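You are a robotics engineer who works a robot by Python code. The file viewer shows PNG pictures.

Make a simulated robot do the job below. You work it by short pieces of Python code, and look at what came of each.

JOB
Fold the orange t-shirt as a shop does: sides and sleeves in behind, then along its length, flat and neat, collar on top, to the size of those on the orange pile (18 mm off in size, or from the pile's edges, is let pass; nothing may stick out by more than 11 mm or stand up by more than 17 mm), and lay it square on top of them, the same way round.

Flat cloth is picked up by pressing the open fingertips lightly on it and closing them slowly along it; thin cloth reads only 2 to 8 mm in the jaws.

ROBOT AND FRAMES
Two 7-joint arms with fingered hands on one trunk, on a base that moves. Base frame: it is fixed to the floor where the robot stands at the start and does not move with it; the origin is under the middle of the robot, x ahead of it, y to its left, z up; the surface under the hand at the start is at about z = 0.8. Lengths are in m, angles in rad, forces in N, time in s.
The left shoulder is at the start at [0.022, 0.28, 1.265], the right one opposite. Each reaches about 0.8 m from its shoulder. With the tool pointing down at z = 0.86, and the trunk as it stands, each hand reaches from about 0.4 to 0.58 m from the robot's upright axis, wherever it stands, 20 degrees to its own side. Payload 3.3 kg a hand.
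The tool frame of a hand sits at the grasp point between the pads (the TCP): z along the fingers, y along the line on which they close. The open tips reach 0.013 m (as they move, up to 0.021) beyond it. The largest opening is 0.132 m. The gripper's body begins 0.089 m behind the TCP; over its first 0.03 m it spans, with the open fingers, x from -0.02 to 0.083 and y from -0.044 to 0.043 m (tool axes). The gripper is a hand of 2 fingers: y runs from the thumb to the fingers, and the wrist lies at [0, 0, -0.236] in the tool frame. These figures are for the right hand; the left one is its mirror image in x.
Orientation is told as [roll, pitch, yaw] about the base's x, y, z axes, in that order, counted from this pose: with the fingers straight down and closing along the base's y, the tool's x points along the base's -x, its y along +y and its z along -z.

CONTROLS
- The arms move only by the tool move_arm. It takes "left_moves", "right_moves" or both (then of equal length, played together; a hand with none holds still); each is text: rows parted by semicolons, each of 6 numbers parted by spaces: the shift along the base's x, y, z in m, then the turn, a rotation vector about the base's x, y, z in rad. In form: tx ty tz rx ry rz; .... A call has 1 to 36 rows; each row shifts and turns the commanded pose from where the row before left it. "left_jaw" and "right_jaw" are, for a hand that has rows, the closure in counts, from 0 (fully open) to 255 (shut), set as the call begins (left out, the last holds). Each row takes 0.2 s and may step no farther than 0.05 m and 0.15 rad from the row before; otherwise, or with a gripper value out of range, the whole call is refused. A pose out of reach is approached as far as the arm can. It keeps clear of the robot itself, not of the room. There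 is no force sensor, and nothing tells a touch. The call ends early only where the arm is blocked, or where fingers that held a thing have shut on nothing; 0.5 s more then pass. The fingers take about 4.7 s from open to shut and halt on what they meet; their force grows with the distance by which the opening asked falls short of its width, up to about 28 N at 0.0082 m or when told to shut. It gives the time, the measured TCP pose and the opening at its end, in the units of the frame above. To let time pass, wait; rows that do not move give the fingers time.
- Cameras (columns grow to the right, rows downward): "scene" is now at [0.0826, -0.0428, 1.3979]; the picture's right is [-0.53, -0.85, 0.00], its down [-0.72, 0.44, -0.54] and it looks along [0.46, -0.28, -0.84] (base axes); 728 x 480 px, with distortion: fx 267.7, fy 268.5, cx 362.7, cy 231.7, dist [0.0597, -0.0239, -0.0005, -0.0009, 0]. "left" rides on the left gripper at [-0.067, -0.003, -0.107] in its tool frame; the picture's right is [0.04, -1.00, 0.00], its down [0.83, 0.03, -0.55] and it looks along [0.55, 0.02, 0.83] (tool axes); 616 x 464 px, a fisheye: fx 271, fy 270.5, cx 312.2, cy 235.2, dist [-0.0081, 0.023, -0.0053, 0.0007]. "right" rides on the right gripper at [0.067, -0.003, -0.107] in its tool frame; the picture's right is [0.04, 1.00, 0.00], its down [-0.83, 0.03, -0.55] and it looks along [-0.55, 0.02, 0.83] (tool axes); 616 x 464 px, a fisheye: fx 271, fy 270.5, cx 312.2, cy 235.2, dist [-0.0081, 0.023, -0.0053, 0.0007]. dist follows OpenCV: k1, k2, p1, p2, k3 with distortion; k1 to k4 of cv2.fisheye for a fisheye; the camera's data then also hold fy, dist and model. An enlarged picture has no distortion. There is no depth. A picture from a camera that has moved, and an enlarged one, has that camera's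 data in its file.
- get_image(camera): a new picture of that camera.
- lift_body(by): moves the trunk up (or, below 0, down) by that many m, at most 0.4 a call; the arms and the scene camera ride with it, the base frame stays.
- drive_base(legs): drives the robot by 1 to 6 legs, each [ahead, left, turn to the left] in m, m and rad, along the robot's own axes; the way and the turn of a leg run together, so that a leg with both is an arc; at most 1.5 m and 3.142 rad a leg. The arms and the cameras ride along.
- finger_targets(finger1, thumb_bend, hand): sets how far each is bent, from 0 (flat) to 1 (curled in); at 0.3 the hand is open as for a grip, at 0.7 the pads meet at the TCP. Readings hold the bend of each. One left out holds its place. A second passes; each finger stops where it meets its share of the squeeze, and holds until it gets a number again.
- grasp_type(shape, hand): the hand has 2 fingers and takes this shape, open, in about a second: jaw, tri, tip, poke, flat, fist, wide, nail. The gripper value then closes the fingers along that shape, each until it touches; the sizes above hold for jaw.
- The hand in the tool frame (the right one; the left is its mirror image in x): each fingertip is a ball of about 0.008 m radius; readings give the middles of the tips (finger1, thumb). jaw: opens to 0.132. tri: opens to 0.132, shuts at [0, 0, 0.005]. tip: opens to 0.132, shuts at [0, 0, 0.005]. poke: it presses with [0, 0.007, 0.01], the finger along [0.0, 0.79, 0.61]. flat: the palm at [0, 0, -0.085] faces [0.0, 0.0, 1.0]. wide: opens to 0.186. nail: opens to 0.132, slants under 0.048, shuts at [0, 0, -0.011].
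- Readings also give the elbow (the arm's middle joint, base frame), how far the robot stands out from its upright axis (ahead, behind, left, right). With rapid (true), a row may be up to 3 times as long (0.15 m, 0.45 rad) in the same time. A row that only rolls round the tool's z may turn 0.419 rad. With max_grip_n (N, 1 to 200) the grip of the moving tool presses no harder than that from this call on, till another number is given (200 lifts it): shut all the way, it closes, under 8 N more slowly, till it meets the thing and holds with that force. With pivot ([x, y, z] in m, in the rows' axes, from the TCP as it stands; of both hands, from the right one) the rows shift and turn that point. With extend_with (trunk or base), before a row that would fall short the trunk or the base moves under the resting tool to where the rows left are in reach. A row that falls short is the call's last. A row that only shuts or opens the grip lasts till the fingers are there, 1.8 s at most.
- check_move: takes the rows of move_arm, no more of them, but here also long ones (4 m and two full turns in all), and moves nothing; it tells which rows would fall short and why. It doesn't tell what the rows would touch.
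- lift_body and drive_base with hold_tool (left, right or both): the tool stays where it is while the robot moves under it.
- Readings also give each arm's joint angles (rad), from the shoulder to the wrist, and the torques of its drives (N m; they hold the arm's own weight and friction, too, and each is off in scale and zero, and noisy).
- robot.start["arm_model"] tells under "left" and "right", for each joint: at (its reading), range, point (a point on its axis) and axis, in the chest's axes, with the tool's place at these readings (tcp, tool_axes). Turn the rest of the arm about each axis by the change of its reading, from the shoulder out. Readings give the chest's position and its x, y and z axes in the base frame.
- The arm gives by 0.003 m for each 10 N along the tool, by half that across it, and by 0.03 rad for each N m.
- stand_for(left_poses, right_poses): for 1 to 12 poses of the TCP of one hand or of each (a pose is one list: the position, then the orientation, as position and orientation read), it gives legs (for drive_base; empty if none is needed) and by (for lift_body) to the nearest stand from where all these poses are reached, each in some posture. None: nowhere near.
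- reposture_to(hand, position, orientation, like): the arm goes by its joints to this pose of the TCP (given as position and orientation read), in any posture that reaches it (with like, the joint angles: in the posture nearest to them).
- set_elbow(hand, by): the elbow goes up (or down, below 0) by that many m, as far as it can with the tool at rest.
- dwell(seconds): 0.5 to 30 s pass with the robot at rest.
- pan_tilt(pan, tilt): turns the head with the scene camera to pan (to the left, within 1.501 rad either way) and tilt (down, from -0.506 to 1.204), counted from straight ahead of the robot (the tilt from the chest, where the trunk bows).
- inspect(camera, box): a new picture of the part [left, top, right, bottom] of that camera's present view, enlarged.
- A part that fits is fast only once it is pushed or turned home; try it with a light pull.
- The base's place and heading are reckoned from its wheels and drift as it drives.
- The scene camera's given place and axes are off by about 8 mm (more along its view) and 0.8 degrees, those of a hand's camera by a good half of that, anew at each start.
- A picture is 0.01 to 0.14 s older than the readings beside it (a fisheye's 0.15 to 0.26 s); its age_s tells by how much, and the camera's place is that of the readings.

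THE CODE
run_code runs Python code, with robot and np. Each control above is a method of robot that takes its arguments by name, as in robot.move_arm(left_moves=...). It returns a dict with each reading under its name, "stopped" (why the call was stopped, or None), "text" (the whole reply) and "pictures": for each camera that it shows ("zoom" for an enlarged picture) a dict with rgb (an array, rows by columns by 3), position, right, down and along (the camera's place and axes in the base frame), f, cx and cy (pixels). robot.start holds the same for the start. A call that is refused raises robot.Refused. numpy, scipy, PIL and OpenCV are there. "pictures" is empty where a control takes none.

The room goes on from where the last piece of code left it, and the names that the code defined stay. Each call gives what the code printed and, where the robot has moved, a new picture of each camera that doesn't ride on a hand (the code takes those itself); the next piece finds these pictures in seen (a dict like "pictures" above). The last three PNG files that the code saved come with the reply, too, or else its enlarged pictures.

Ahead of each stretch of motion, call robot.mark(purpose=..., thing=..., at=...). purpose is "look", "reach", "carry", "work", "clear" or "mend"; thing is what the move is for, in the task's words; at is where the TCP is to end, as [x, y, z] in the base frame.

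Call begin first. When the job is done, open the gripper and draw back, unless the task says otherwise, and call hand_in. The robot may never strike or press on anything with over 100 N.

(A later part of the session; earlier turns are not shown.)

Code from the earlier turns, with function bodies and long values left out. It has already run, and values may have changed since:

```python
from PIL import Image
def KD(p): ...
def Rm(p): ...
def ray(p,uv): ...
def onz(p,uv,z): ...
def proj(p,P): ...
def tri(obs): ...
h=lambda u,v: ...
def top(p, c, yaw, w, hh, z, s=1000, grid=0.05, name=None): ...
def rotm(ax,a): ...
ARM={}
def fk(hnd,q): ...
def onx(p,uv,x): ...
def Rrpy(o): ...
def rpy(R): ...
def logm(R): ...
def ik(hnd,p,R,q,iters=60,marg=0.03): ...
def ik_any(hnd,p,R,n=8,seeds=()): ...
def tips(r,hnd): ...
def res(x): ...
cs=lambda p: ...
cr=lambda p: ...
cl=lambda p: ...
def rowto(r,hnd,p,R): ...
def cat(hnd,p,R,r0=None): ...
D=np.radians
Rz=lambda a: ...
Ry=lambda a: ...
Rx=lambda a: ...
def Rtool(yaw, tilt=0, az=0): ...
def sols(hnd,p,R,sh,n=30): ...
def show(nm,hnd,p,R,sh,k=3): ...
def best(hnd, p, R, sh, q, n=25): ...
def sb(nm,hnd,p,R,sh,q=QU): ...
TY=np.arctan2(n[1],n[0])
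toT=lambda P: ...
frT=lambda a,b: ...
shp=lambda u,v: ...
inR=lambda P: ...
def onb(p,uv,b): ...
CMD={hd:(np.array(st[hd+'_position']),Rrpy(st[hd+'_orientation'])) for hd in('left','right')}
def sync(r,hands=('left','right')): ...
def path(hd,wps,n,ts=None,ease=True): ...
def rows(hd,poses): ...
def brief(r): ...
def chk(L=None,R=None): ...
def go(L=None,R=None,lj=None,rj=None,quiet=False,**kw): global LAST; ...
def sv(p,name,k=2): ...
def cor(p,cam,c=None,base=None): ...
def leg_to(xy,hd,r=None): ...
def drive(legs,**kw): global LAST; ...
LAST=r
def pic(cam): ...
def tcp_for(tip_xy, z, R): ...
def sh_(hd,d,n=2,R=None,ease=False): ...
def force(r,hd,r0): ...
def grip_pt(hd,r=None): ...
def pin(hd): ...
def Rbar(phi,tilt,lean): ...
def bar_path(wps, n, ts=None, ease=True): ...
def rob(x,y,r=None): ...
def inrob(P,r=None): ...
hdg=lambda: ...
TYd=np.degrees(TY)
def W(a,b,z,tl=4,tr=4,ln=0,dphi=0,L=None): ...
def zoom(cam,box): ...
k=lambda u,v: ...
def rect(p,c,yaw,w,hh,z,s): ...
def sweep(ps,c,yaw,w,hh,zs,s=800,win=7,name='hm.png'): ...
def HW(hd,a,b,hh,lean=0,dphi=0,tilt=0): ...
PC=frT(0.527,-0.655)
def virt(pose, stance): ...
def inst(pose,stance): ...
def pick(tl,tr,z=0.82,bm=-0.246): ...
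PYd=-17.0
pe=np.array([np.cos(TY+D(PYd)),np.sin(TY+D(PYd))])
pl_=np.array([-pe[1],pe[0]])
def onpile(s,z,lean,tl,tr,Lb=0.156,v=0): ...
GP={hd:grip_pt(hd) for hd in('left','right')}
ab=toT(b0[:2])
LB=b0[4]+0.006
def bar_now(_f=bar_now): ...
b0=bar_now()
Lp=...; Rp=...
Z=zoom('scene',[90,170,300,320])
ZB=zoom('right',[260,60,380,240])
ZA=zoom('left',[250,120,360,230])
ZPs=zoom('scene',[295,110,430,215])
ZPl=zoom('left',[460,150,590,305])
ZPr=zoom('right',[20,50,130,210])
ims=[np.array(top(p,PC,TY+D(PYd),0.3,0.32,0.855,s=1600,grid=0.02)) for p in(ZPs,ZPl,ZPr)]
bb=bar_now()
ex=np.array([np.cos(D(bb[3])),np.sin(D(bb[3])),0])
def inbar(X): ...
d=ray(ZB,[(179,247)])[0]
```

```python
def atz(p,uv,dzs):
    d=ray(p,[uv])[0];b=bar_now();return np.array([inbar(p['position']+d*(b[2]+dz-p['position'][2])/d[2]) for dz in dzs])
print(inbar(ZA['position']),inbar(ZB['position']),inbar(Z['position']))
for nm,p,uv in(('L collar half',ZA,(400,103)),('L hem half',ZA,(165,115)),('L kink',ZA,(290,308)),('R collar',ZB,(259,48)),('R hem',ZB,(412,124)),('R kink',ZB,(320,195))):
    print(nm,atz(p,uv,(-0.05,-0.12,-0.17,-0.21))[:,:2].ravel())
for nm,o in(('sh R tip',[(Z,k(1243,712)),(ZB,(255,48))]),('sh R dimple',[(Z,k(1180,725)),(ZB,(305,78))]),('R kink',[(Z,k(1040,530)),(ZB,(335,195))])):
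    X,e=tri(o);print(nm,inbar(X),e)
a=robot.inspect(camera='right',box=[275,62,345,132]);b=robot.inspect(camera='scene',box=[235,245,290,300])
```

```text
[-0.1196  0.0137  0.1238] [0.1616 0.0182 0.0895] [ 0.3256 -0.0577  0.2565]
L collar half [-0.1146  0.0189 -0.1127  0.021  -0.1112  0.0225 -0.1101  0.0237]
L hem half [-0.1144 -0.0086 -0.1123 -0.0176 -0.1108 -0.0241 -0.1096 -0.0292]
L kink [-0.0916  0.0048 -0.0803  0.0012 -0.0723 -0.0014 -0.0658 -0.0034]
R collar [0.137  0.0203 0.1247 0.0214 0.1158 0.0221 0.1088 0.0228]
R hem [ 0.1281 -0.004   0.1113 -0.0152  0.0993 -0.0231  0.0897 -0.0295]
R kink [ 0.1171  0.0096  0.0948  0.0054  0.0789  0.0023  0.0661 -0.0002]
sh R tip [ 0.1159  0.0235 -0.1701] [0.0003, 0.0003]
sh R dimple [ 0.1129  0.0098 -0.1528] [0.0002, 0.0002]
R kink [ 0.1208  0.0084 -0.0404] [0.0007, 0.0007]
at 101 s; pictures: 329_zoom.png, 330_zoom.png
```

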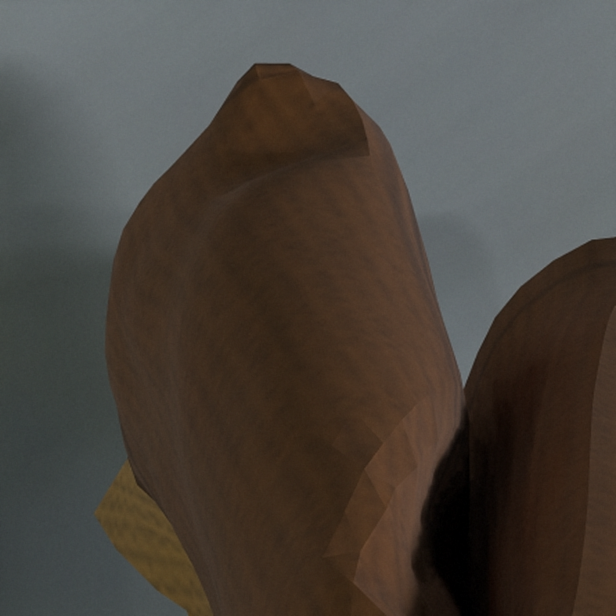

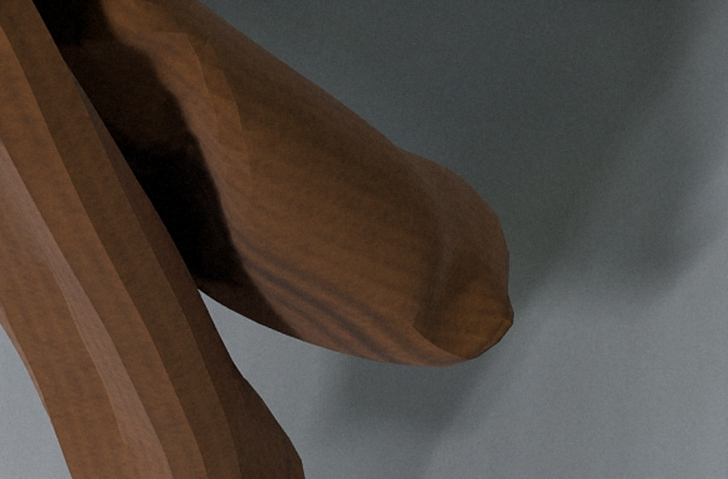

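```python
import inspect as _i
print(bar_now()); print(CMD); print(GP)
p=pic('scene'); sv(p,'s.png',2)
```

```text
[   0.4146   -0.4384    1.075  -200.0001    0.1531  -11.      -12.
    0.        0.    ]
{'left': (array([ 0.4823, -0.4757,  1.0777]), array([[-0.9224,  0.342 ,  0.1793],
       [ 0.3357,  0.9397, -0.0653],
       [-0.1908,  0.    , -0.9816]])), 'right': (array([ 0.3383, -0.4239,  1.0772]), array([[-0.9192,  0.342 ,  0.1954],
       [ 0.3345,  0.9397, -0.0711],
       [-0.2079,  0.    , -0.9781]]))}
{'left': array([0.0003, 0.0119, 0.0027]), 'right': array([0.0004, 0.0124, 0.0022])}
at 101 s; pictures: s.png
```

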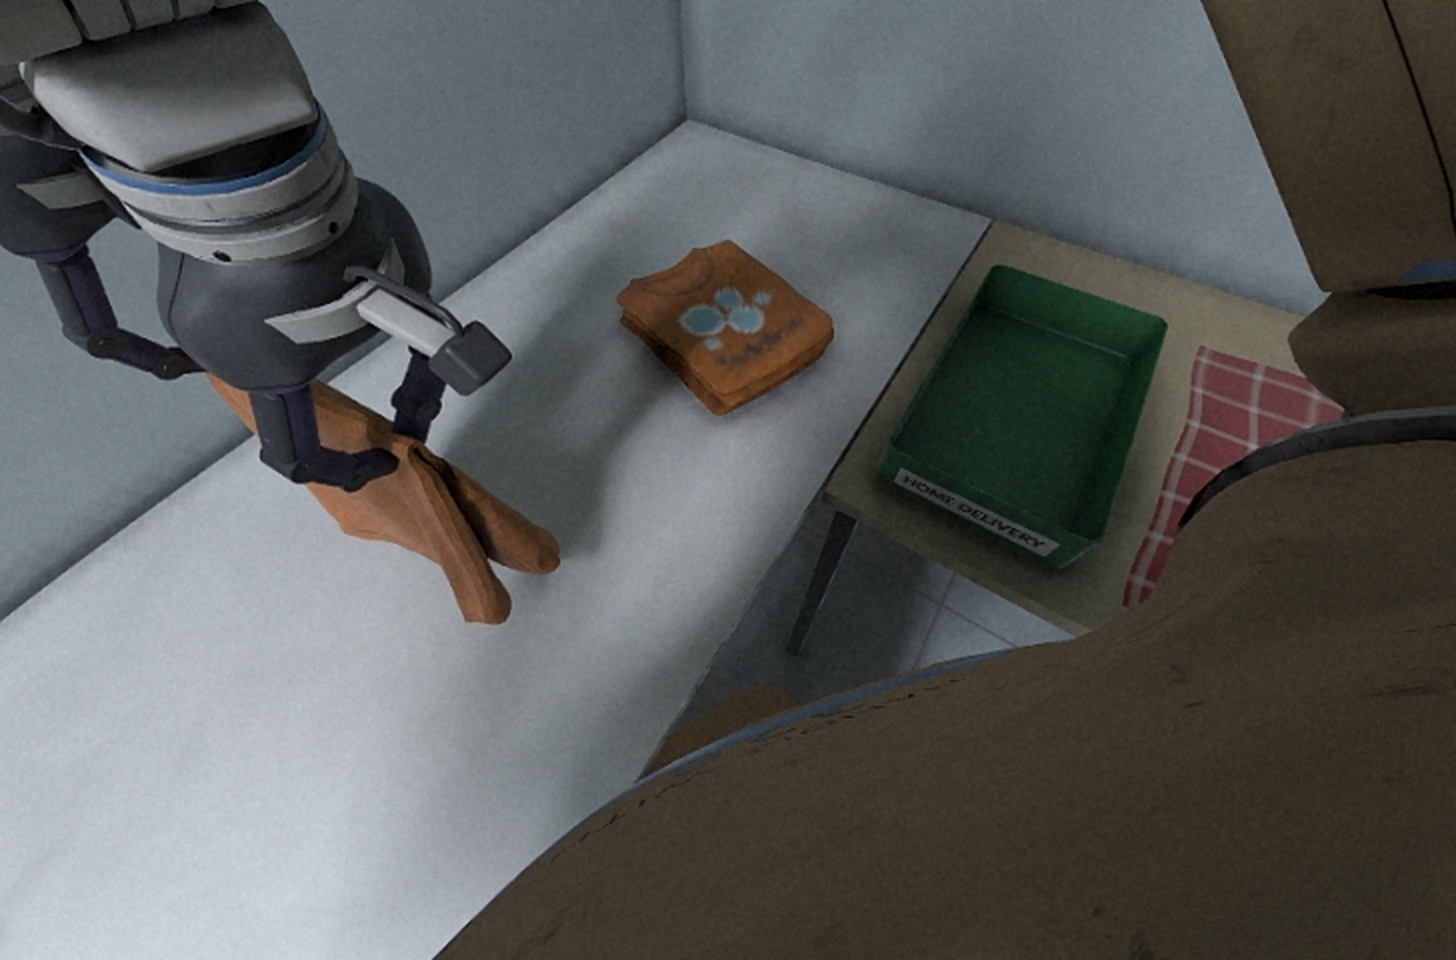

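```python
pl=pic('left');pr=pic('right');sv(pl,'l.png',2);sv(pr,'r.png',2)
z=zoom('scene',[80,160,320,330]);sv(z,'z.png',1)
print(LAST['text'])
```

```text
clock: 100.0
left_position: [0.4821, -0.4768, 1.0783]
left_orientation: [-0.002, -0.188, -0.349]
left_finger_gap: 0.0124
left_shape: jaw
left_bend: [0.62, 0.7]
left_fingertips: [[0.0003, 0.0215, 0.0032], [-0.0004, 0.0041, 0.0013]]
left_joint angles: [2.272, -0.197, -2.18, 1.07, -1.288, 0.74, -1.457]
left_joint torques: [14.06, 3.42, 3.46, -4.1, -0.05, -0.18, 0.08]
left_elbow: [0.416, -0.235, 1.369]
right_position: [0.3375, -0.4241, 1.077]
right_orientation: [0.0, -0.211, -0.347]
right_finger_gap: 0.0124
right_shape: jaw
right_bend: [0.62, 0.7]
right_fingertips: [[0.0003, 0.0225, 0.0025], [0.0003, 0.0031, 0.0022]]
right_joint angles: [2.306, -0.11, -1.695, 1.648, -1.23, 0.478, 1.342]
right_joint torques: [10.36, 3.54, 3.84, -2.76, -0.03, -0.04, 0.03]
right_elbow: [0.093, -0.505, 1.389]
left joints allow a turn about the tool's z of: [1.92, -4.538]
right joints allow a turn about the tool's z of: [1.745, -4.712]
trunk travel left (down, up): [-0.486, 0.275]
robot x, y, heading: [0.0971, -0.177, -0.853]
stands out: [0.54, 0.29, 0.34, 0.34]
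chest position: [0.1042, -0.1837, 1.2045]
chest axes: [[0.6587, -0.752, -0.0268], [0.7522, 0.6589, -0.0001], [0.0177, -0.0201, 0.9996]]
head pan, tilt: [-0.555, 0.997]
at 101 s; pictures: l.png, r.png, z.png
```

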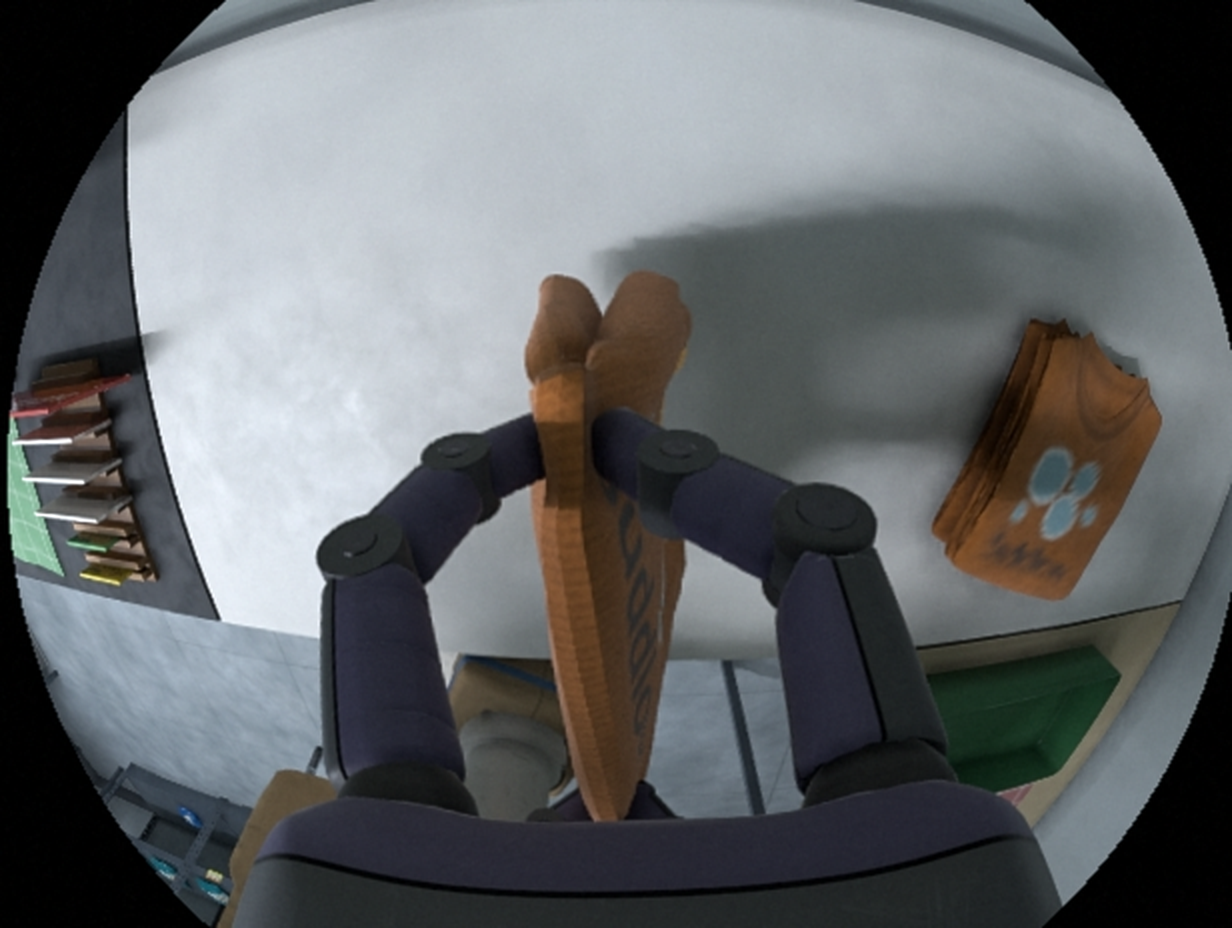

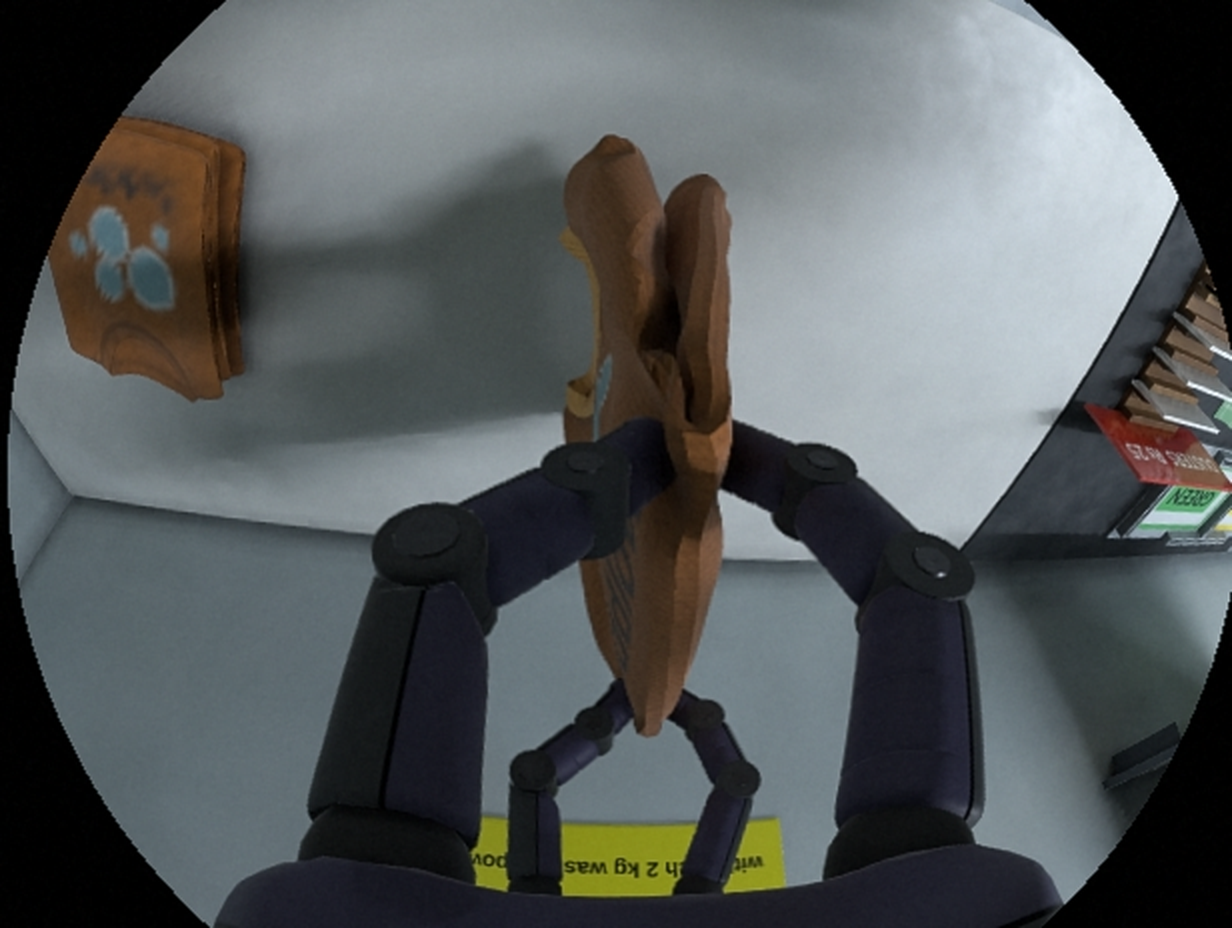

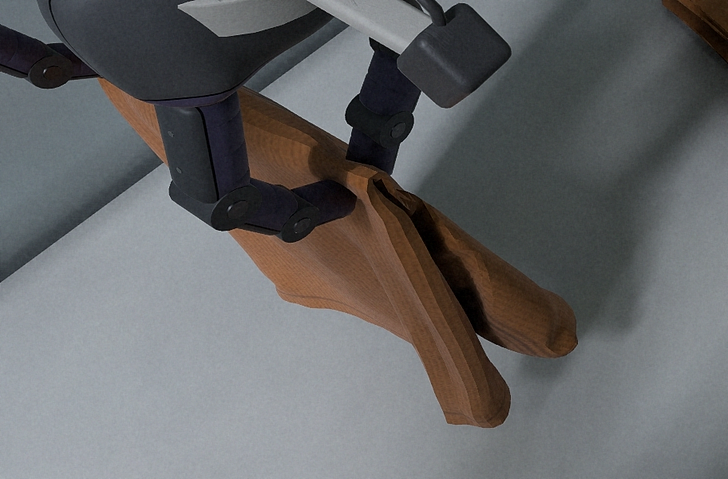

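```python
def bp(s,z,tL,tR,lnL,lnR,v=0,st=None,Lb=0.153,dphi=0):
    P=np.r_[PC+s*pe+v*pl_,z];phi=TYd+PYd-90+dphi
    if st:
        P,_=virt((P,np.eye(3)),st);phi+=hdg()-(TYd+st[2])
    return [P[0],P[1],z,phi,Lb,tL,tR,lnL,lnR]
def wp2pose(w):
    o=[]
    for hd,sg,i in(('left',-1,0),('right',1,1)):
        R=Rbar(w[3],w[5+i],w[7+i]);p=np.array(w[:3])+sg*w[4]/2*np.array([np.cos(D(w[3])),np.sin(D(w[3])),0])
        o.append((p-R@GP[hd],R))
    return o
def chkw(W):
    Ps=[wp2pose(w) for w in W];return chk([p[0] for p in Ps],[p[1] for p in Ps])
print({h_:np.round(ARM[h_]['rng'].T,2) for h_ in ARM})
for ps in(-44,-51,-57):
    st=(0.155,-0.22,ps)
    print('== heading',ps)
    for nm,s,z,ln in(('td',0.13,1.08,60),('m1',0.05,1.06,55),('m2',-0.03,1.0,45),('m3',-0.08,0.93,35),('end',-0.10,0.88,25)):
        row=[]
        for hd,i in(('left',0),('right',1)):
            for t in(-11,0,10,20) if hd=='left' else(-22,-12,0):
                w=bp(s,z,t,t,ln,ln);p,R=inst(wp2pose(w)[i],st)
                m=max(best(hd,p,R,sh,np.array(LAST[hd+'_joint angles']),15)[1] for sh in(1.2,1.27))
                row.append('%s%d:%.2f'%(hd[0],t,m))
        print(nm,' '.join(row))
```

```text
{'left': array([[-1.15, -0.4 , -2.57,  0.03, -1.47, -2.01, -3.  ],
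       [ 2.97,  2.57,  2.57,  2.51,  1.47,  2.01,  3.  ]]), 'right': array([[-1.15, -0.4 , -2.57,  0.03, -1.47, -2.01, -3.  ],
       [ 2.97,  2.57,  2.57,  2.51,  1.47,  2.01,  3.  ]])}
== heading -44
td l-11:-1.00 l0:0.10 l10:0.32 l20:0.47 r-22:-1.00 r-12:0.36 r0:0.47
m1 l-11:-1.00 l0:0.14 l10:0.24 l20:0.26 r-22:0.78 r-12:0.82 r0:0.79
m2 l-11:-1.00 l0:-1.00 l10:0.00 l20:0.16 r-22:0.86 r-12:0.84 r0:0.76
m3 l-11:-1.00 l0:0.05 l10:0.00 l20:0.18 r-22:0.81 r-12:0.78 r0:0.70
end l-11:-1.00 l0:0.01 l10:0.13 l20:0.27 r-22:0.73 r-12:0.70 r0:0.63
== heading -51
td l-11:0.07 l0:0.34 l10:0.48 l20:0.64 r-22:-1.00 r-12:-1.00 r0:-1.00
m1 l-11:-1.00 l0:-1.00 l10:0.11 l20:0.28 r-22:0.46 r-12:0.55 r0:0.56
m2 l-11:-1.00 l0:-1.00 l10:0.06 l20:0.21 r-22:0.74 r-12:0.77 r0:0.72
m3 l-11:-1.00 l0:-1.00 l10:0.06 l20:0.22 r-22:0.74 r-12:0.77 r0:0.71
end l-11:-1.00 l0:0.14 l10:0.14 l20:0.33 r-22:0.65 r-12:0.64 r0:0.60
== heading -57
td l-11:0.27 l0:0.08 l10:0.21 l20:0.32 r-22:-1.00 r-12:-1.00 r0:-1.00
m1 l-11:-1.00 l0:0.02 l10:0.17 l20:0.27 r-22:-1.00 r-12:0.26 r0:0.32
m2 l-11:-1.00 l0:0.00 l10:0.12 l20:0.25 r-22:0.50 r-12:0.56 r0:0.54
m3 l-11:-1.00 l0:0.00 l10:0.13 l20:0.25 r-22:0.54 r-12:0.60 r0:0.57
end l-11:-1.00 l0:0.05 l10:0.22 l20:0.37 r-22:0.38 r-12:0.45 r0:0.44
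at 101 s; pictures: none, as the robot has not moved
```

```python
qL=np.array(LAST['left_joint angles']);qR=np.array(LAST['right_joint angles'])
import time;t0=time.time()
for st in((0.155,-0.22,-44),(0.155,-0.22,-51),(0.12,-0.22,-44),(0.155,-0.17,-50)):
  print('==',st)
  for nm,s,z in(('m2',-0.03,1.0),('end',-0.10,0.88)):
    for sh in(1.1,1.2,1.3):
        row=[]
        for ln in(0,20,40,60):
            for t in(-8,5):
                p,R=inst(wp2pose(bp(s,z,t,t,ln,ln))[0],st)
                q,m=best('left',p,R,sh,qL,10)
                row.append('%d/%d:%5.2f'%(ln,t,m))
        print(nm,sh,' '.join(row))
print(time.time()-t0)
st=(0.155,-0.22,-48)
for s,z,t,ln in((-0.1,0.88,10,25),(-0.1,0.88,0,10),(-0.03,1.0,12,40)):
    p,R=inst(wp2pose(bp(s,z,t,t,ln,ln))[0],st);print(np.round(p,3));sb('x','left',p,R,1.2,qL)
```

```text
== (0.155, -0.22, -44)
m2 1.1 0/-8:-1.00 0/5:-1.00 20/-8:-1.00 20/5:-1.00 40/-8:-1.00 40/5:-1.00 60/-8:-1.00 60/5:-1.00
m2 1.2 0/-8:-1.00 0/5:-1.00 20/-8:-1.00 20/5:-1.00 40/-8:-1.00 40/5:-1.00 60/-8:-1.00 60/5:-1.00
m2 1.3 0/-8:-1.00 0/5:-1.00 20/-8:-1.00 20/5: 0.02 40/-8:-1.00 40/5: 0.12 60/-8:-1.00 60/5: 0.17
end 1.1 0/-8:-1.00 0/5:-1.00 20/-8:-1.00 20/5:-1.00 40/-8:-1.00 40/5:-1.00 60/-8:-1.00 60/5:-1.00
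end 1.2 0/-8:-1.00 0/5:-1.00 20/-8:-1.00 20/5:-1.00 40/-8:-1.00 40/5:-1.00 60/-8:-1.00 60/5: 0.08
end 1.3 0/-8:-1.00 0/5:-1.00 20/-8:-1.00 20/5: 0.07 40/-8:-1.00 40/5: 0.10 60/-8:-1.00 60/5:-1.00
== (0.155, -0.22, -51)
m2 1.1 0/-8:-1.00 0/5:-1.00 20/-8:-1.00 20/5: 0.02 40/-8:-1.00 40/5: 0.00 60/-8:-1.00 60/5:-1.00
m2 1.2 0/-8:-1.00 0/5: 0.00 20/-8:-1.00 20/5: 0.12 40/-8:-1.00 40/5: 0.02 60/-8:-1.00 60/5:-1.00
m2 1.3 0/-8:-1.00 0/5: 0.07 20/-8:-1.00 20/5: 0.14 40/-8:-1.00 40/5: 0.02 60/-8: 0.10 60/5:-1.00
end 1.1 0/-8:-1.00 0/5: 0.17 20/-8:-1.00 20/5: 0.08 40/-8:-1.00 40/5:-1.00 60/-8:-1.00 60/5:-1.00
end 1.2 0/-8:-1.00 0/5: 0.17 20/-8:-1.00 20/5: 0.08 40/-8:-1.00 40/5:-1.00 60/-8:-1.00 60/5:-1.00
end 1.3 0/-8:-1.00 0/5: 0.08 20/-8: 0.00 20/5: 0.10 40/-8:-1.00 40/5: 0.20 60/-8:-1.00 60/5: 0.11
== (0.12, -0.22, -44)
m2 1.1 0/-8:-1.00 0/5:-1.00 20/-8:-1.00 20/5:-1.00 40/-8:-1.00 40/5:-1.00 60/-8:-1.00 60/5:-1.00
m2 1.2 0/-8:-1.00 0/5:-1.00 20/-8:-1.00 20/5:-1.00 40/-8:-1.00 40/5:-1.00 60/-8:-1.00 60/5:-1.00
m2 1.3 0/-8:-1.00 0/5:-1.00 20/-8:-1.00 20/5:-1.00 40/-8:-1.00 40/5: 0.12 60/-8:-1.00 60/5: 0.22
end 1.1 0/-8:-1.00 0/5:-1.00 20/-8:-1.00 20/5:-1.00 40/-8:-1.00 40/5:-1.00 60/-8:-1.00 60/5:-1.00
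end 1.2 0/-8:-1.00 0/5:-1.00 20/-8:-1.00 20/5: 0.00 40/-8:-1.00 40/5:-1.00 60/-8:-1.00 60/5: 0.16
end 1.3 0/-8:-1.00 0/5:-1.00 20/-8:-1.00 20/5: 0.11 40/-8:-1.00 40/5: 0.16 60/-8:-1.00 60/5: 0.04
== (0.155, -0.17, -50)
m2 1.1 0/-8:-1.00 0/5:-1.00 20/-8:-1.00 20/5:-1.00 40/-8:-1.00 40/5:-1.00 60/-8:-1.00 60/5:-1.00
m2 1.2 0/-8:-1.00 0/5:-1.00 20/-8:-1.00 20/5:-1.00 40/-8:-1.00 40/5:-1.00 60/-8:-1.00 60/5:-1.00
m2 1.3 0/-8:-1.00 0/5:-1.00 20/-8:-1.00 20/5:-1.00 40/-8:-1.00 40/5: 0.12 60/-8:-1.00 60/5: 0.11
end 1.1 0/-8:-1.00 0/5:-1.00 20/-8:-1.00 20/5:-1.00 40/-8:-1.00 40/5:-1.00 60/-8:-1.00 60/5:-1.00
end 1.2 0/-8:-1.00 0/5:-1.00 20/-8:-1.00 20/5: 0.01 40/-8:-1.00 40/5: 0.07 60/-8:-1.00 60/5: 0.02
end 1.3 0/-8:-1.00 0/5:-1.00 20/-8:-1.00 20/5: 0.01 40/-8:-1.00 40/5: 0.01 60/-8:-1.00 60/5:-1.00
4.770141839981079
[0.455 0.005 0.887]
x left 0.09 [ 1.73 -0.32 -1.99  1.24 -1.25 -0.17  0.51] [0.28 0.17 1.23]
[0.457 0.006 0.885]
x left -1.00 [ 1.66 -0.4  -1.96  0.73 -1.34  0.19  0.12] [0.27 0.14 1.21]
[0.513 0.04  1.01 ]
x left 0.10 [ 2.05 -0.3  -2.08  1.35 -1.25 -0.1   0.53] [0.26 0.17 1.31]
at 101 s; pictures: none, as the robot has not moved
```

```python
def plan(st,tL=12):
    c=rob(0.47,0.07);phi=TYd+PYd-90+hdg()-(TYd+st[2])
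    c1=rob(0.43,0.07)
    W=[[c1[0],c1[1],1.10,(phi-200)/2,0.153,0,-12,15,15],[c[0],c[1],1.125,phi,0.153,tL,-12,45,45]]
    W+=[bp(s,z,tL,-12,lnL,lnR,v=-0.01,st=st) for s,z,lnL,lnR in((0.08,1.11,55,55),(0.125,1.085,60,60),(0.05,1.06,50,50),(-0.03,1.0,40,40),(-0.08,0.93,30,30),(-0.10,0.885,25,25))]
    return W
for ps in(-45,-48,-51):
    for tL in(8,14):
        print(ps,tL,end=': ');chkw(plan((0.155,-0.22,ps),tL))
```

```text
-45 8: left hand would fall short: row 3, 4, 5, 6, 7, 8 (row 3: the arm would meet the robot's body; short by 0.072 m and 0.052 rad; no clear posture reaches the last pose from here; it does with the base -0.071 m ahead and -0.071 to the left; it does with the tool turned by [-0.471, -0.209, -0.105] rad about the base axes; with extend_with the robot looks for a place from which the rows are in reach)
left fingertips at the last pose, as now bent (base frame): [[0.36, -0.535, 0.88], [0.375, -0.541, 0.89]]
right fingertips at the last pose, as now bent (base frame): [[0.306, -0.678, 0.88], [0.322, -0.684, 0.889]]
-45 14: left hand would fall short: row 3 (row 3: the arm would meet the robot's body; short by 0.009 m and 0.0 rad; the last pose is in reach with the trunk moved by 0.1 m; with extend_with the robot looks for a place from which the rows are in reach)
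left fingertips at the last pose, as now bent (base frame): [[0.36, -0.536, 0.88], [0.375, -0.541, 0.89]]
right fingertips at the last pose, as now bent (base frame): [[0.306, -0.678, 0.88], [0.322, -0.684, 0.889]]
-48 8: left hand would fall short: row 3, 4, 5, 6, 7, 8 (row 3: the arm would meet the robot's body; short by 0.057 m and 0.07 rad; no clear posture reaches the last pose from here; it does with the base -0.071 m ahead and -0.071 to the left; it does with the tool turned by [-0.087, -0.244, 0.035] rad about the base axes; with extend_with the robot looks for a place from which the rows are in reach)
right hand would fall short: row 4 (row 4: the arm is stretched; short by 0.003 m and 0.0 rad; another posture of the arm reaches the last pose; with extend_with the robot looks for a place from which the rows are in reach)
left fingertips at the last pose, as now bent (base frame): [[0.379, -0.521, 0.88], [0.393, -0.526, 0.89]]
right fingertips at the last pose, as now bent (base frame): [[0.332, -0.666, 0.88], [0.348, -0.672, 0.889]]
-48 14: right hand would fall short: row 4 (row 4: the arm is stretched; short by 0.003 m and 0.0 rad; another posture of the arm reaches the last pose; with extend_with the robot looks for a place from which the rows are in reach)
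left fingertips at the last pose, as now bent (base frame): [[0.379, -0.521, 0.88], [0.394, -0.526, 0.89]]
right fingertips at the last pose, as now bent (base frame): [[0.332, -0.666, 0.88], [0.348, -0.672, 0.889]]
-51 8: left hand would fall short: row 3, 6 (row 3: the arm would meet the robot's body; short by 0.044 m and 0.035 rad; the last pose is in reach with the trunk moved by 0.1 m; with extend_with the robot looks for a place from which the rows are in reach)
right hand would fall short: row 4 (row 4: the arm is stretched; short by 0.026 m and 0.035 rad; another posture of the arm reaches the last pose; with extend_with the robot looks for a place from which the rows are in reach)
left fingertips at the last pose, as now bent (base frame): [[0.396, -0.506, 0.88], [0.411, -0.51, 0.89]]
right fingertips at the last pose, as now bent (base frame): [[0.357, -0.653, 0.88], [0.374, -0.658, 0.889]]
-51 14: right hand would fall short: row 4 (row 4: the arm is stretched; short by 0.026 m and 0.035 rad; another posture of the arm reaches the last pose; with extend_with the robot looks for a place from which the rows are in reach)
left fingertips at the last pose, as now bent (base frame): [[0.396, -0.506, 0.88], [0.411, -0.509, 0.89]]
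right fingertips at the last pose, as now bent (base frame): [[0.357, -0.653, 0.88], [0.374, -0.658, 0.889]]
at 101 s; pictures: scene
```

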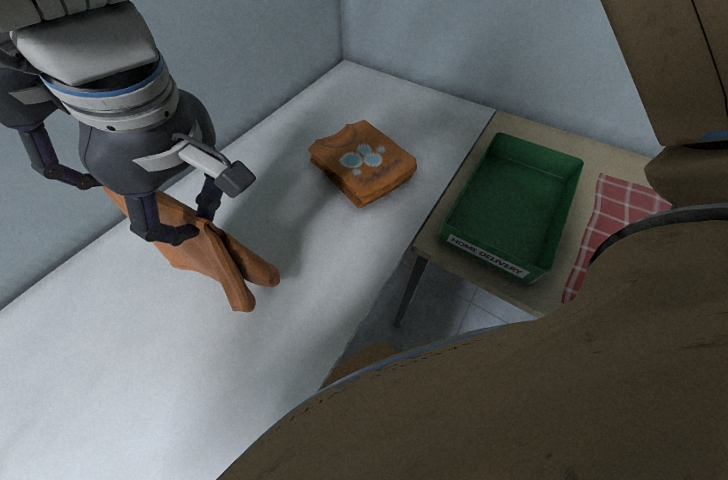

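```python
st=(0.155,-0.22,-47)
for tL in(14,16):
    print(tL,end=': ');chkw(plan(st,tL))
W=plan(st,14)[:2]
W[1][5]=10
L,R=bar_path([W[1]],20)
print(np.round(W[1],3));chk(L,R)
print(rows('left',L))
```

```text
14: every row is in reach
left fingertips at the last pose, as now bent (base frame): [[0.373, -0.526, 0.88], [0.387, -0.531, 0.89]]
right fingertips at the last pose, as now bent (base frame): [[0.324, -0.67, 0.88], [0.339, -0.676, 0.889]]
16: every row is in reach
left fingertips at the last pose, as now bent (base frame): [[0.372, -0.526, 0.88], [0.387, -0.531, 0.89]]
right fingertips at the last pose, as now bent (base frame): [[0.324, -0.67, 0.88], [0.339, -0.676, 0.889]]
[   0.459   -0.485    1.125 -108.873    0.153   10.     -12.      45.
   45.   ]
every row is in reach
left fingertips at the last pose, as now bent (base frame): [[0.477, -0.411, 1.118], [0.488, -0.414, 1.132]]
right fingertips at the last pose, as now bent (base frame): [[0.428, -0.555, 1.118], [0.44, -0.559, 1.132]]
0.00316 0.00198 0.00183 -0.01930 0.01839 0.04879; 0.00356 0.00249 0.00219 -0.02427 0.02074 0.05806; 0.00377 0.00300 0.00250 -0.02927 0.02196 0.06609; 0.00378 0.00349 0.00278 -0.03421 0.02200 0.07288; 0.00361 0.00394 0.00301 -0.03891 0.02085 0.07845; 0.00327 0.00432 0.00320 -0.04320 0.01854 0.08283; 0.00276 0.00461 0.00335 -0.04687 0.01518 0.08604; 0.00214 0.00478 0.00345 -0.04972 0.01094 0.08813; 0.00142 0.00483 0.00352 -0.05160 0.00602 0.08915; 0.00066 0.00474 0.00354 -0.05238 0.00068 0.08914; -0.00011 0.00451 0.00352 -0.05200 -0.00477 0.08814; -0.00084 0.00416 0.00347 -0.05048 -0.01003 0.08621; -0.00150 0.00371 0.00337 -0.04790 -0.01482 0.08339; -0.00204 0.00318 0.00324 -0.04440 -0.01886 0.07972; -0.00246 0.00261 0.00307 -0.04017 -0.02195 0.07522; -0.00272 0.00203 0.00286 -0.03546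 -0.02394 0.06992; -0.00284 0.00148 0.00262 -0.03048 -0.02472 0.06385; -0.00279 0.00100 0.00235 -0.02545 -0.02428 0.05701; -0.00260 0.00060 0.00204 -0.02057 -0.02264 0.04941; -0.00228 0.00029 0.00169 -0.01594 -0.01987 0.04105
at 101 s; pictures: scene
```

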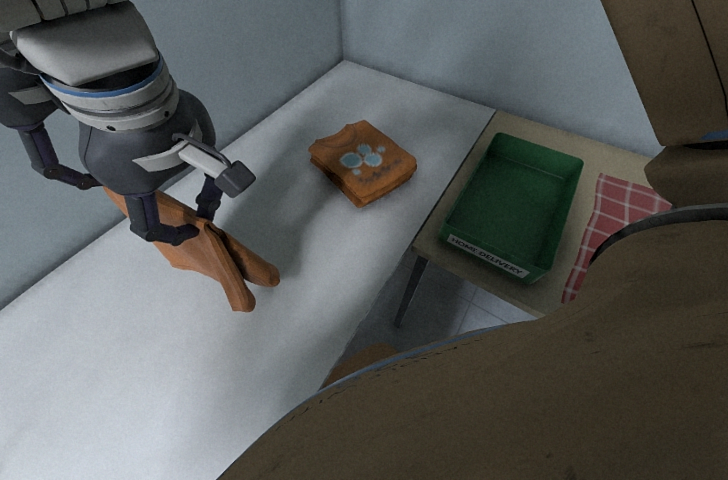

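```python
ZP0=zoom('scene',[290,105,440,225]);SP0=pic('scene');LP0=pic('left');RP0=pic('right')
robot.mark(purpose='carry',thing='orange t-shirt, to the orange pile',at=[float(PC[0]),float(PC[1]),1.1])
r=go(L,R)
print(bar_now())
pl=pic('left');pr=pic('right');sv(pl,'l.png',2);sv(pr,'r.png',2);ps_=pic('scene');sv(ps_,'s.png',2)
```

```text
t 106.0 stopped None base [0.0971, -0.177, -0.853] chest [0.1036, -0.1837, 1.2054]
  left [0.4902, -0.4145, 1.1353] T [ 0.6138 -0.1881] err [-0.     -0.0005  0.    ] 0.006 gap 0.0112 
     q [2.627, -0.019, -2.011, 2.073, -1.246, 0.098, 0.827] tau [10.09, 3.93, 3.26, -3.68, -0.84, -0.37, 0.05] 
     tips [[0.0003, 0.0215, 0.0032], [0.0001, 0.0041, 0.0025]] [0.62, 0.7]
  right [0.4402, -0.5591, 1.135] T [ 0.6247 -0.3407] err [-0.0009  0.0007 -0.0003] 0.003 gap 0.012 
     q [2.314, 0.234, -2.077, 1.682, -0.529, 0.105, -0.524] tau [13.18, 0.55, 4.25, -3.78, 0.58, -0.59, -0.02] 
     tips [[0.0003, 0.0225, 0.0025], [0.0003, 0.0031, 0.0022]] [0.62, 0.7]
[   0.459    -0.485     1.125  -108.8733    0.153    10.      -12.
   45.       45.    ]
at 106 s; pictures: scene, l.png, r.png, s.png
```

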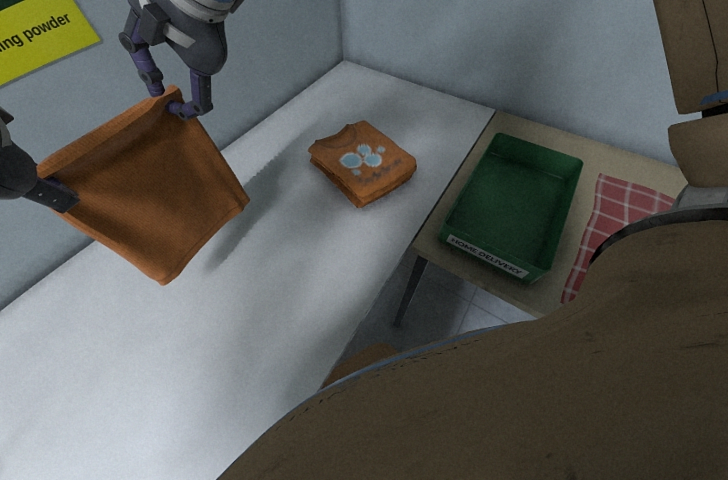

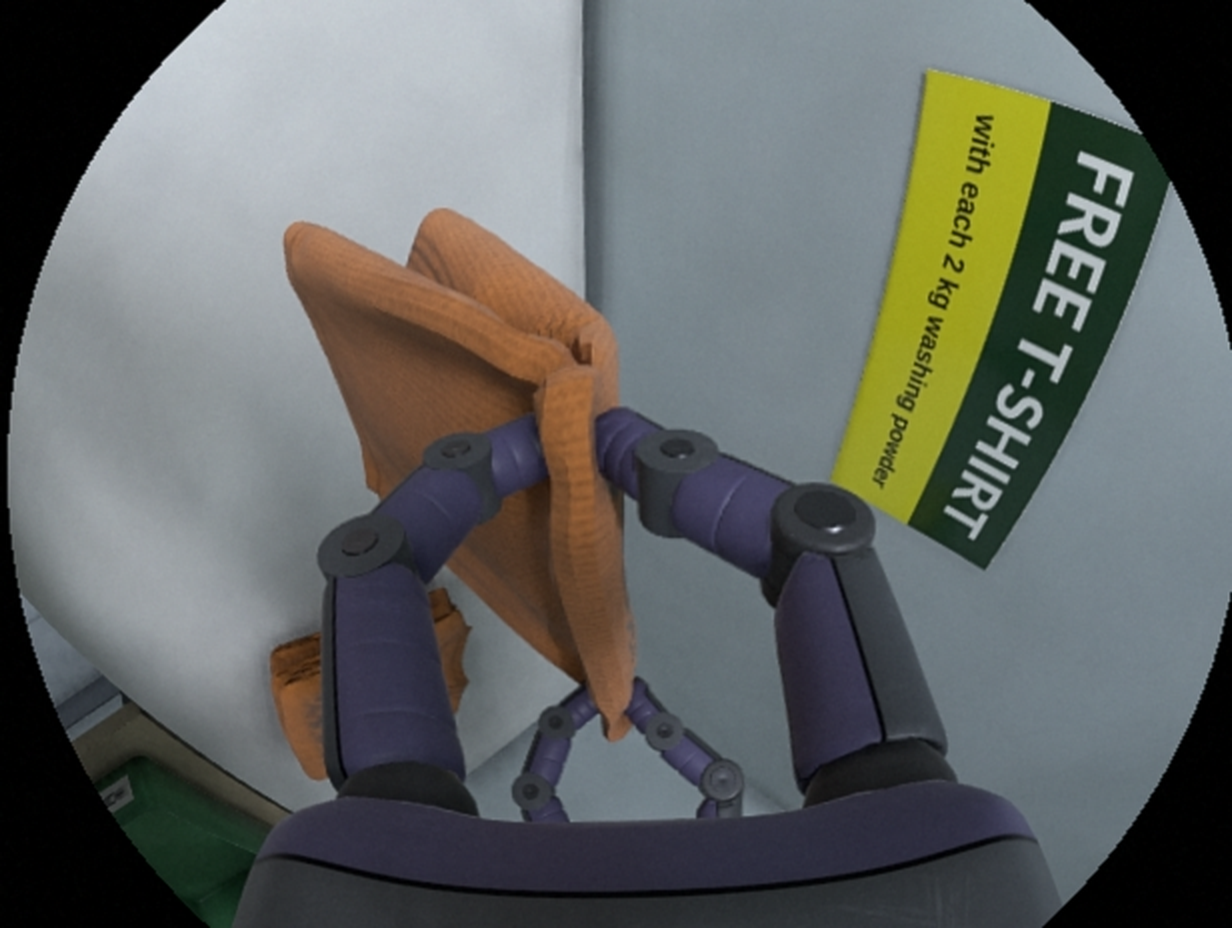

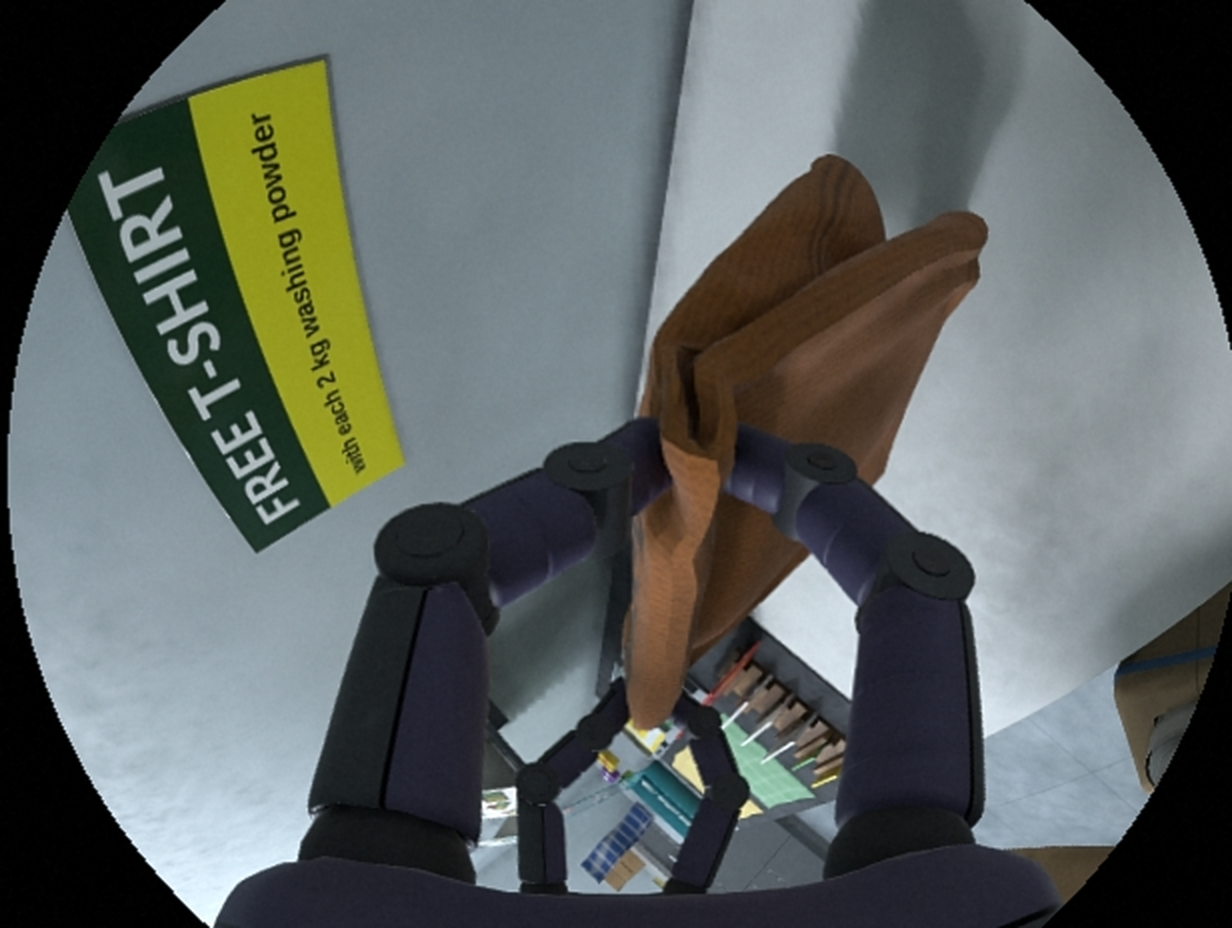

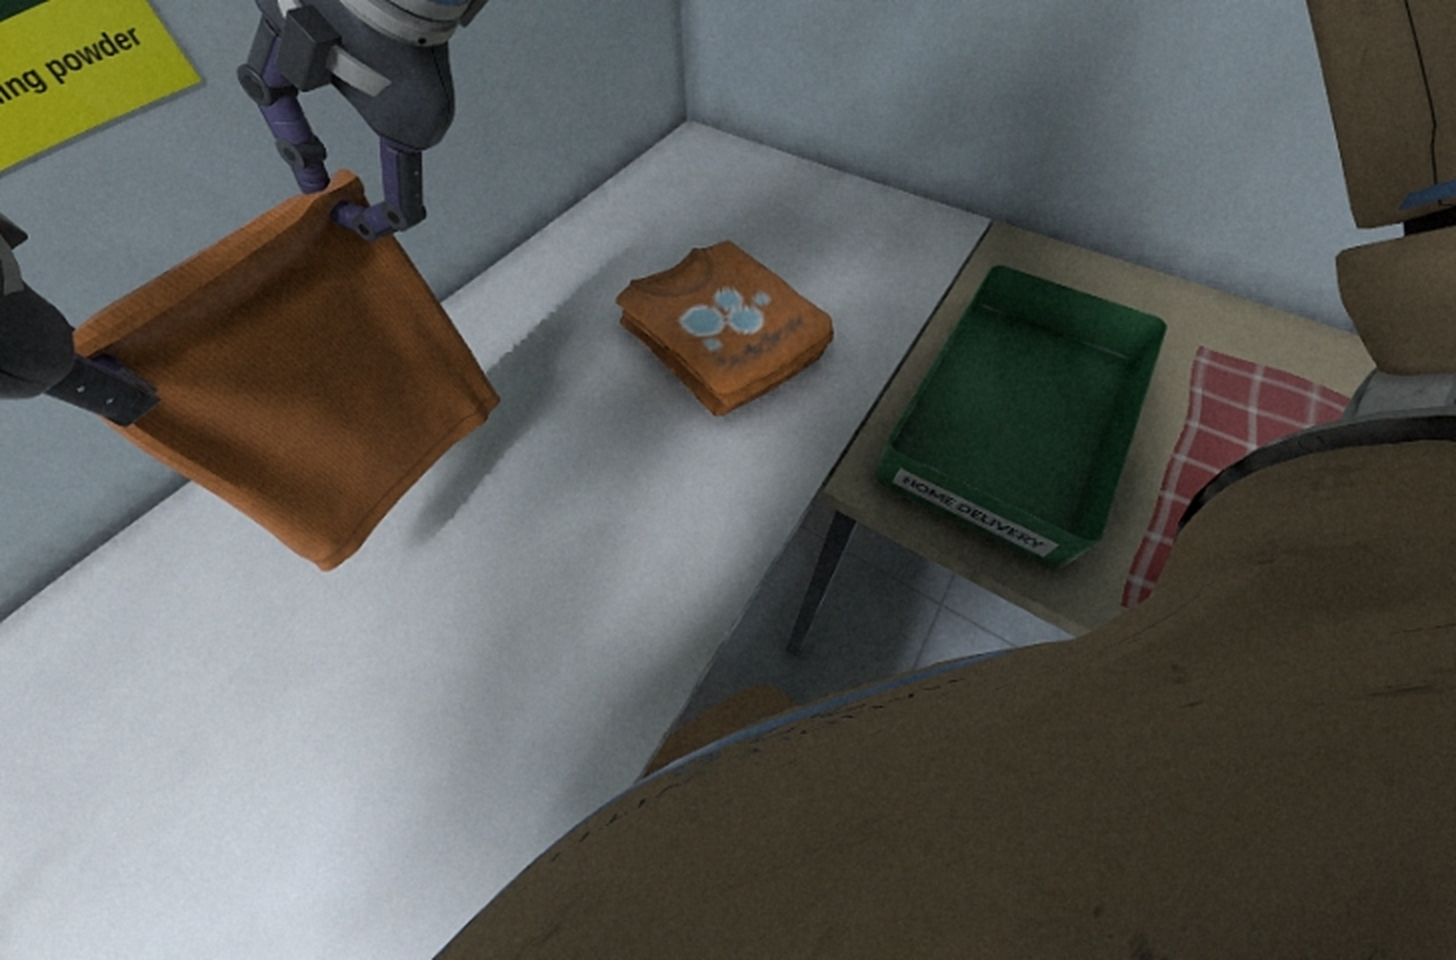

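```python
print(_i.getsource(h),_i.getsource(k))
for nm,obs in(('hemL',[(ps_,h(327,567)),(pl,h(293,230))]),('hemL2',[(ps_,h(345,560)),(pl,h(287,262))]),('hemR',[(ps_,h(497,402)),(pr,h(982,225))]),('hemR2',[(ps_,h(486,420)),(pr,h(977,278)),(pl,h(367,485))])):
    X,e=tri(obs);print(nm,np.round(X,3),np.round(inbar(X),3),e)
z=zoom('scene',[20,70,270,300]);sv(z,'z.png',2)
```

```text
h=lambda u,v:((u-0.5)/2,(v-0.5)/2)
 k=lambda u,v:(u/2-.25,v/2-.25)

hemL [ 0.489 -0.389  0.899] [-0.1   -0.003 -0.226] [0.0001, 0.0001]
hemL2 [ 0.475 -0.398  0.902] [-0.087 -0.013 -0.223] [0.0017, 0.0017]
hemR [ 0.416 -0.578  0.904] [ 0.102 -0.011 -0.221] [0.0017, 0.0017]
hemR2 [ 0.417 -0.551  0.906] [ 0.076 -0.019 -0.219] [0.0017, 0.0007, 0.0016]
at 106 s; pictures: z.png
```

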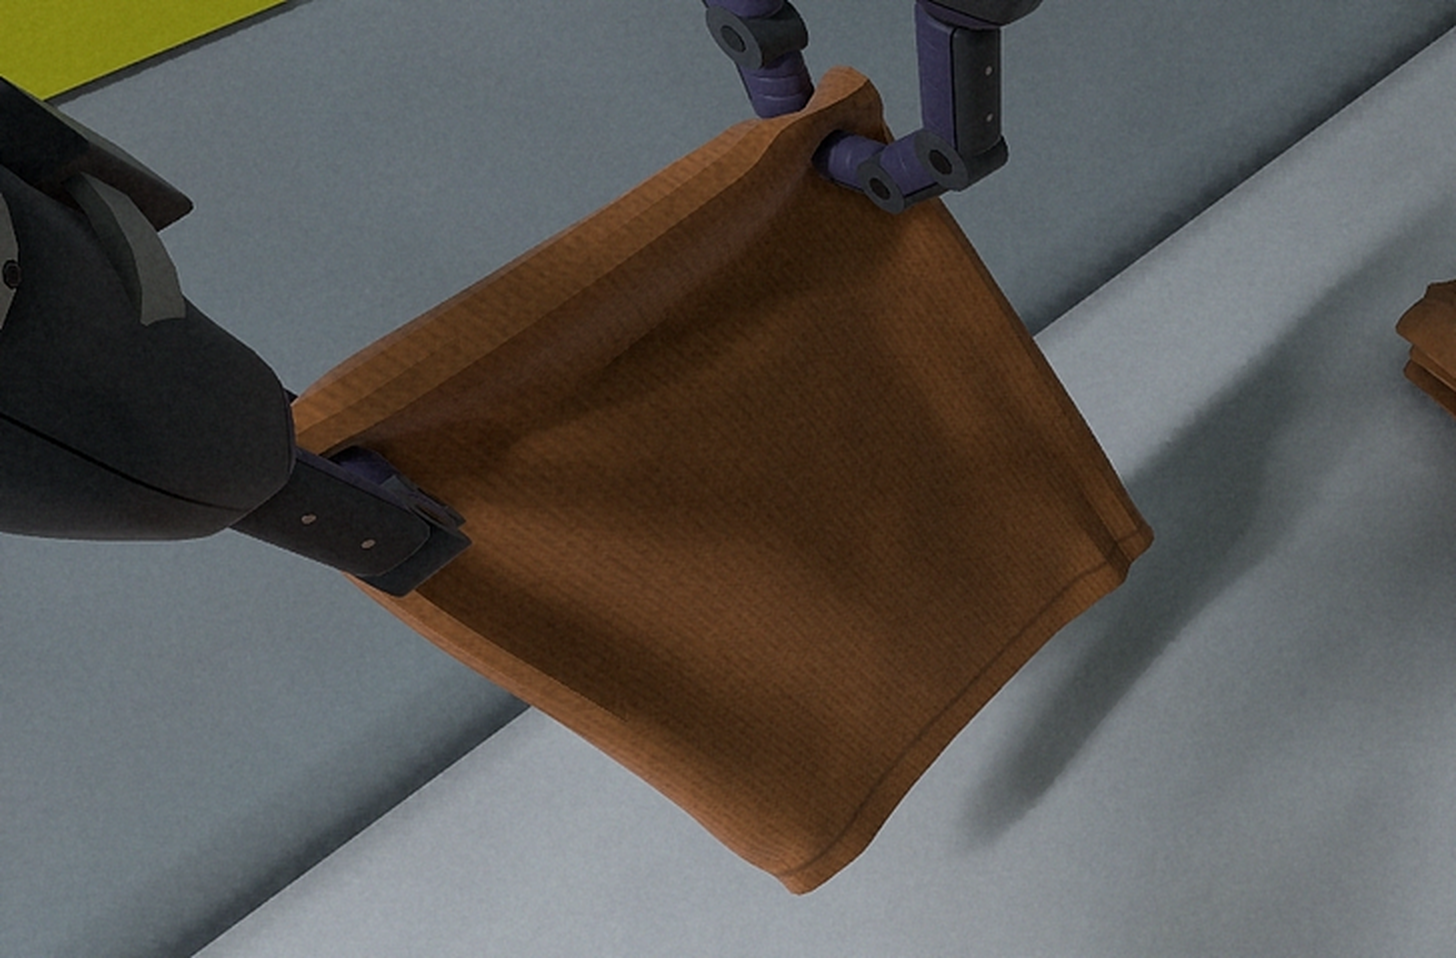

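```python
lg=leg_to(frT(0.155,-0.22),TY+D(-47));print(lg)
r=drive([lg])
print(bar_now())
pl=pic('left');pr=pic('right');sv(pl,'l.png',2);sv(pr,'r.png',2);ps_=pic('scene');sv(ps_,'s.png',2)
```

```text
[0.0537458771080219, -0.07972426922898286, -0.3719046640155528]
t 108.6 stopped None base [0.0549, -0.2595, -1.23] chest [0.0596, -0.271, 1.2054]
  left [0.3336, -0.6279, 1.1352] T [ 0.5538 -0.4459] err [0. 0. 0.] 0.000 gap 0.0112 
     q [2.627, -0.017, -2.009, 2.072, -1.246, 0.101, 0.826] tau [10.28, 3.33, 3.76, -3.31, -0.8, -0.4, 0.06] 
     tips [[0.0003, 0.0215, 0.0032], [0.0001, 0.0041, 0.0025]] [0.62, 0.7]
  right [0.2337, -0.7439, 1.1355] T [ 0.5077 -0.5918] err [0. 0. 0.] 0.000 gap 0.012 
     q [2.316, 0.236, -2.075, 1.682, -0.529, 0.108, -0.522] tau [13.46, 1.52, 4.33, -3.61, 0.6, -0.48, 0.02] 
     tips [[0.0003, 0.0225, 0.0025], [0.0003, 0.0031, 0.0022]] [0.63, 0.7]
base T [ 0.1526 -0.2169] -47.29194124710997
[   0.2782   -0.6817    1.125  -130.983     0.1523    9.6891  -12.3958
   45.2314   45.0683]
at 110 s; pictures: scene, l.png, r.png, s.png
```

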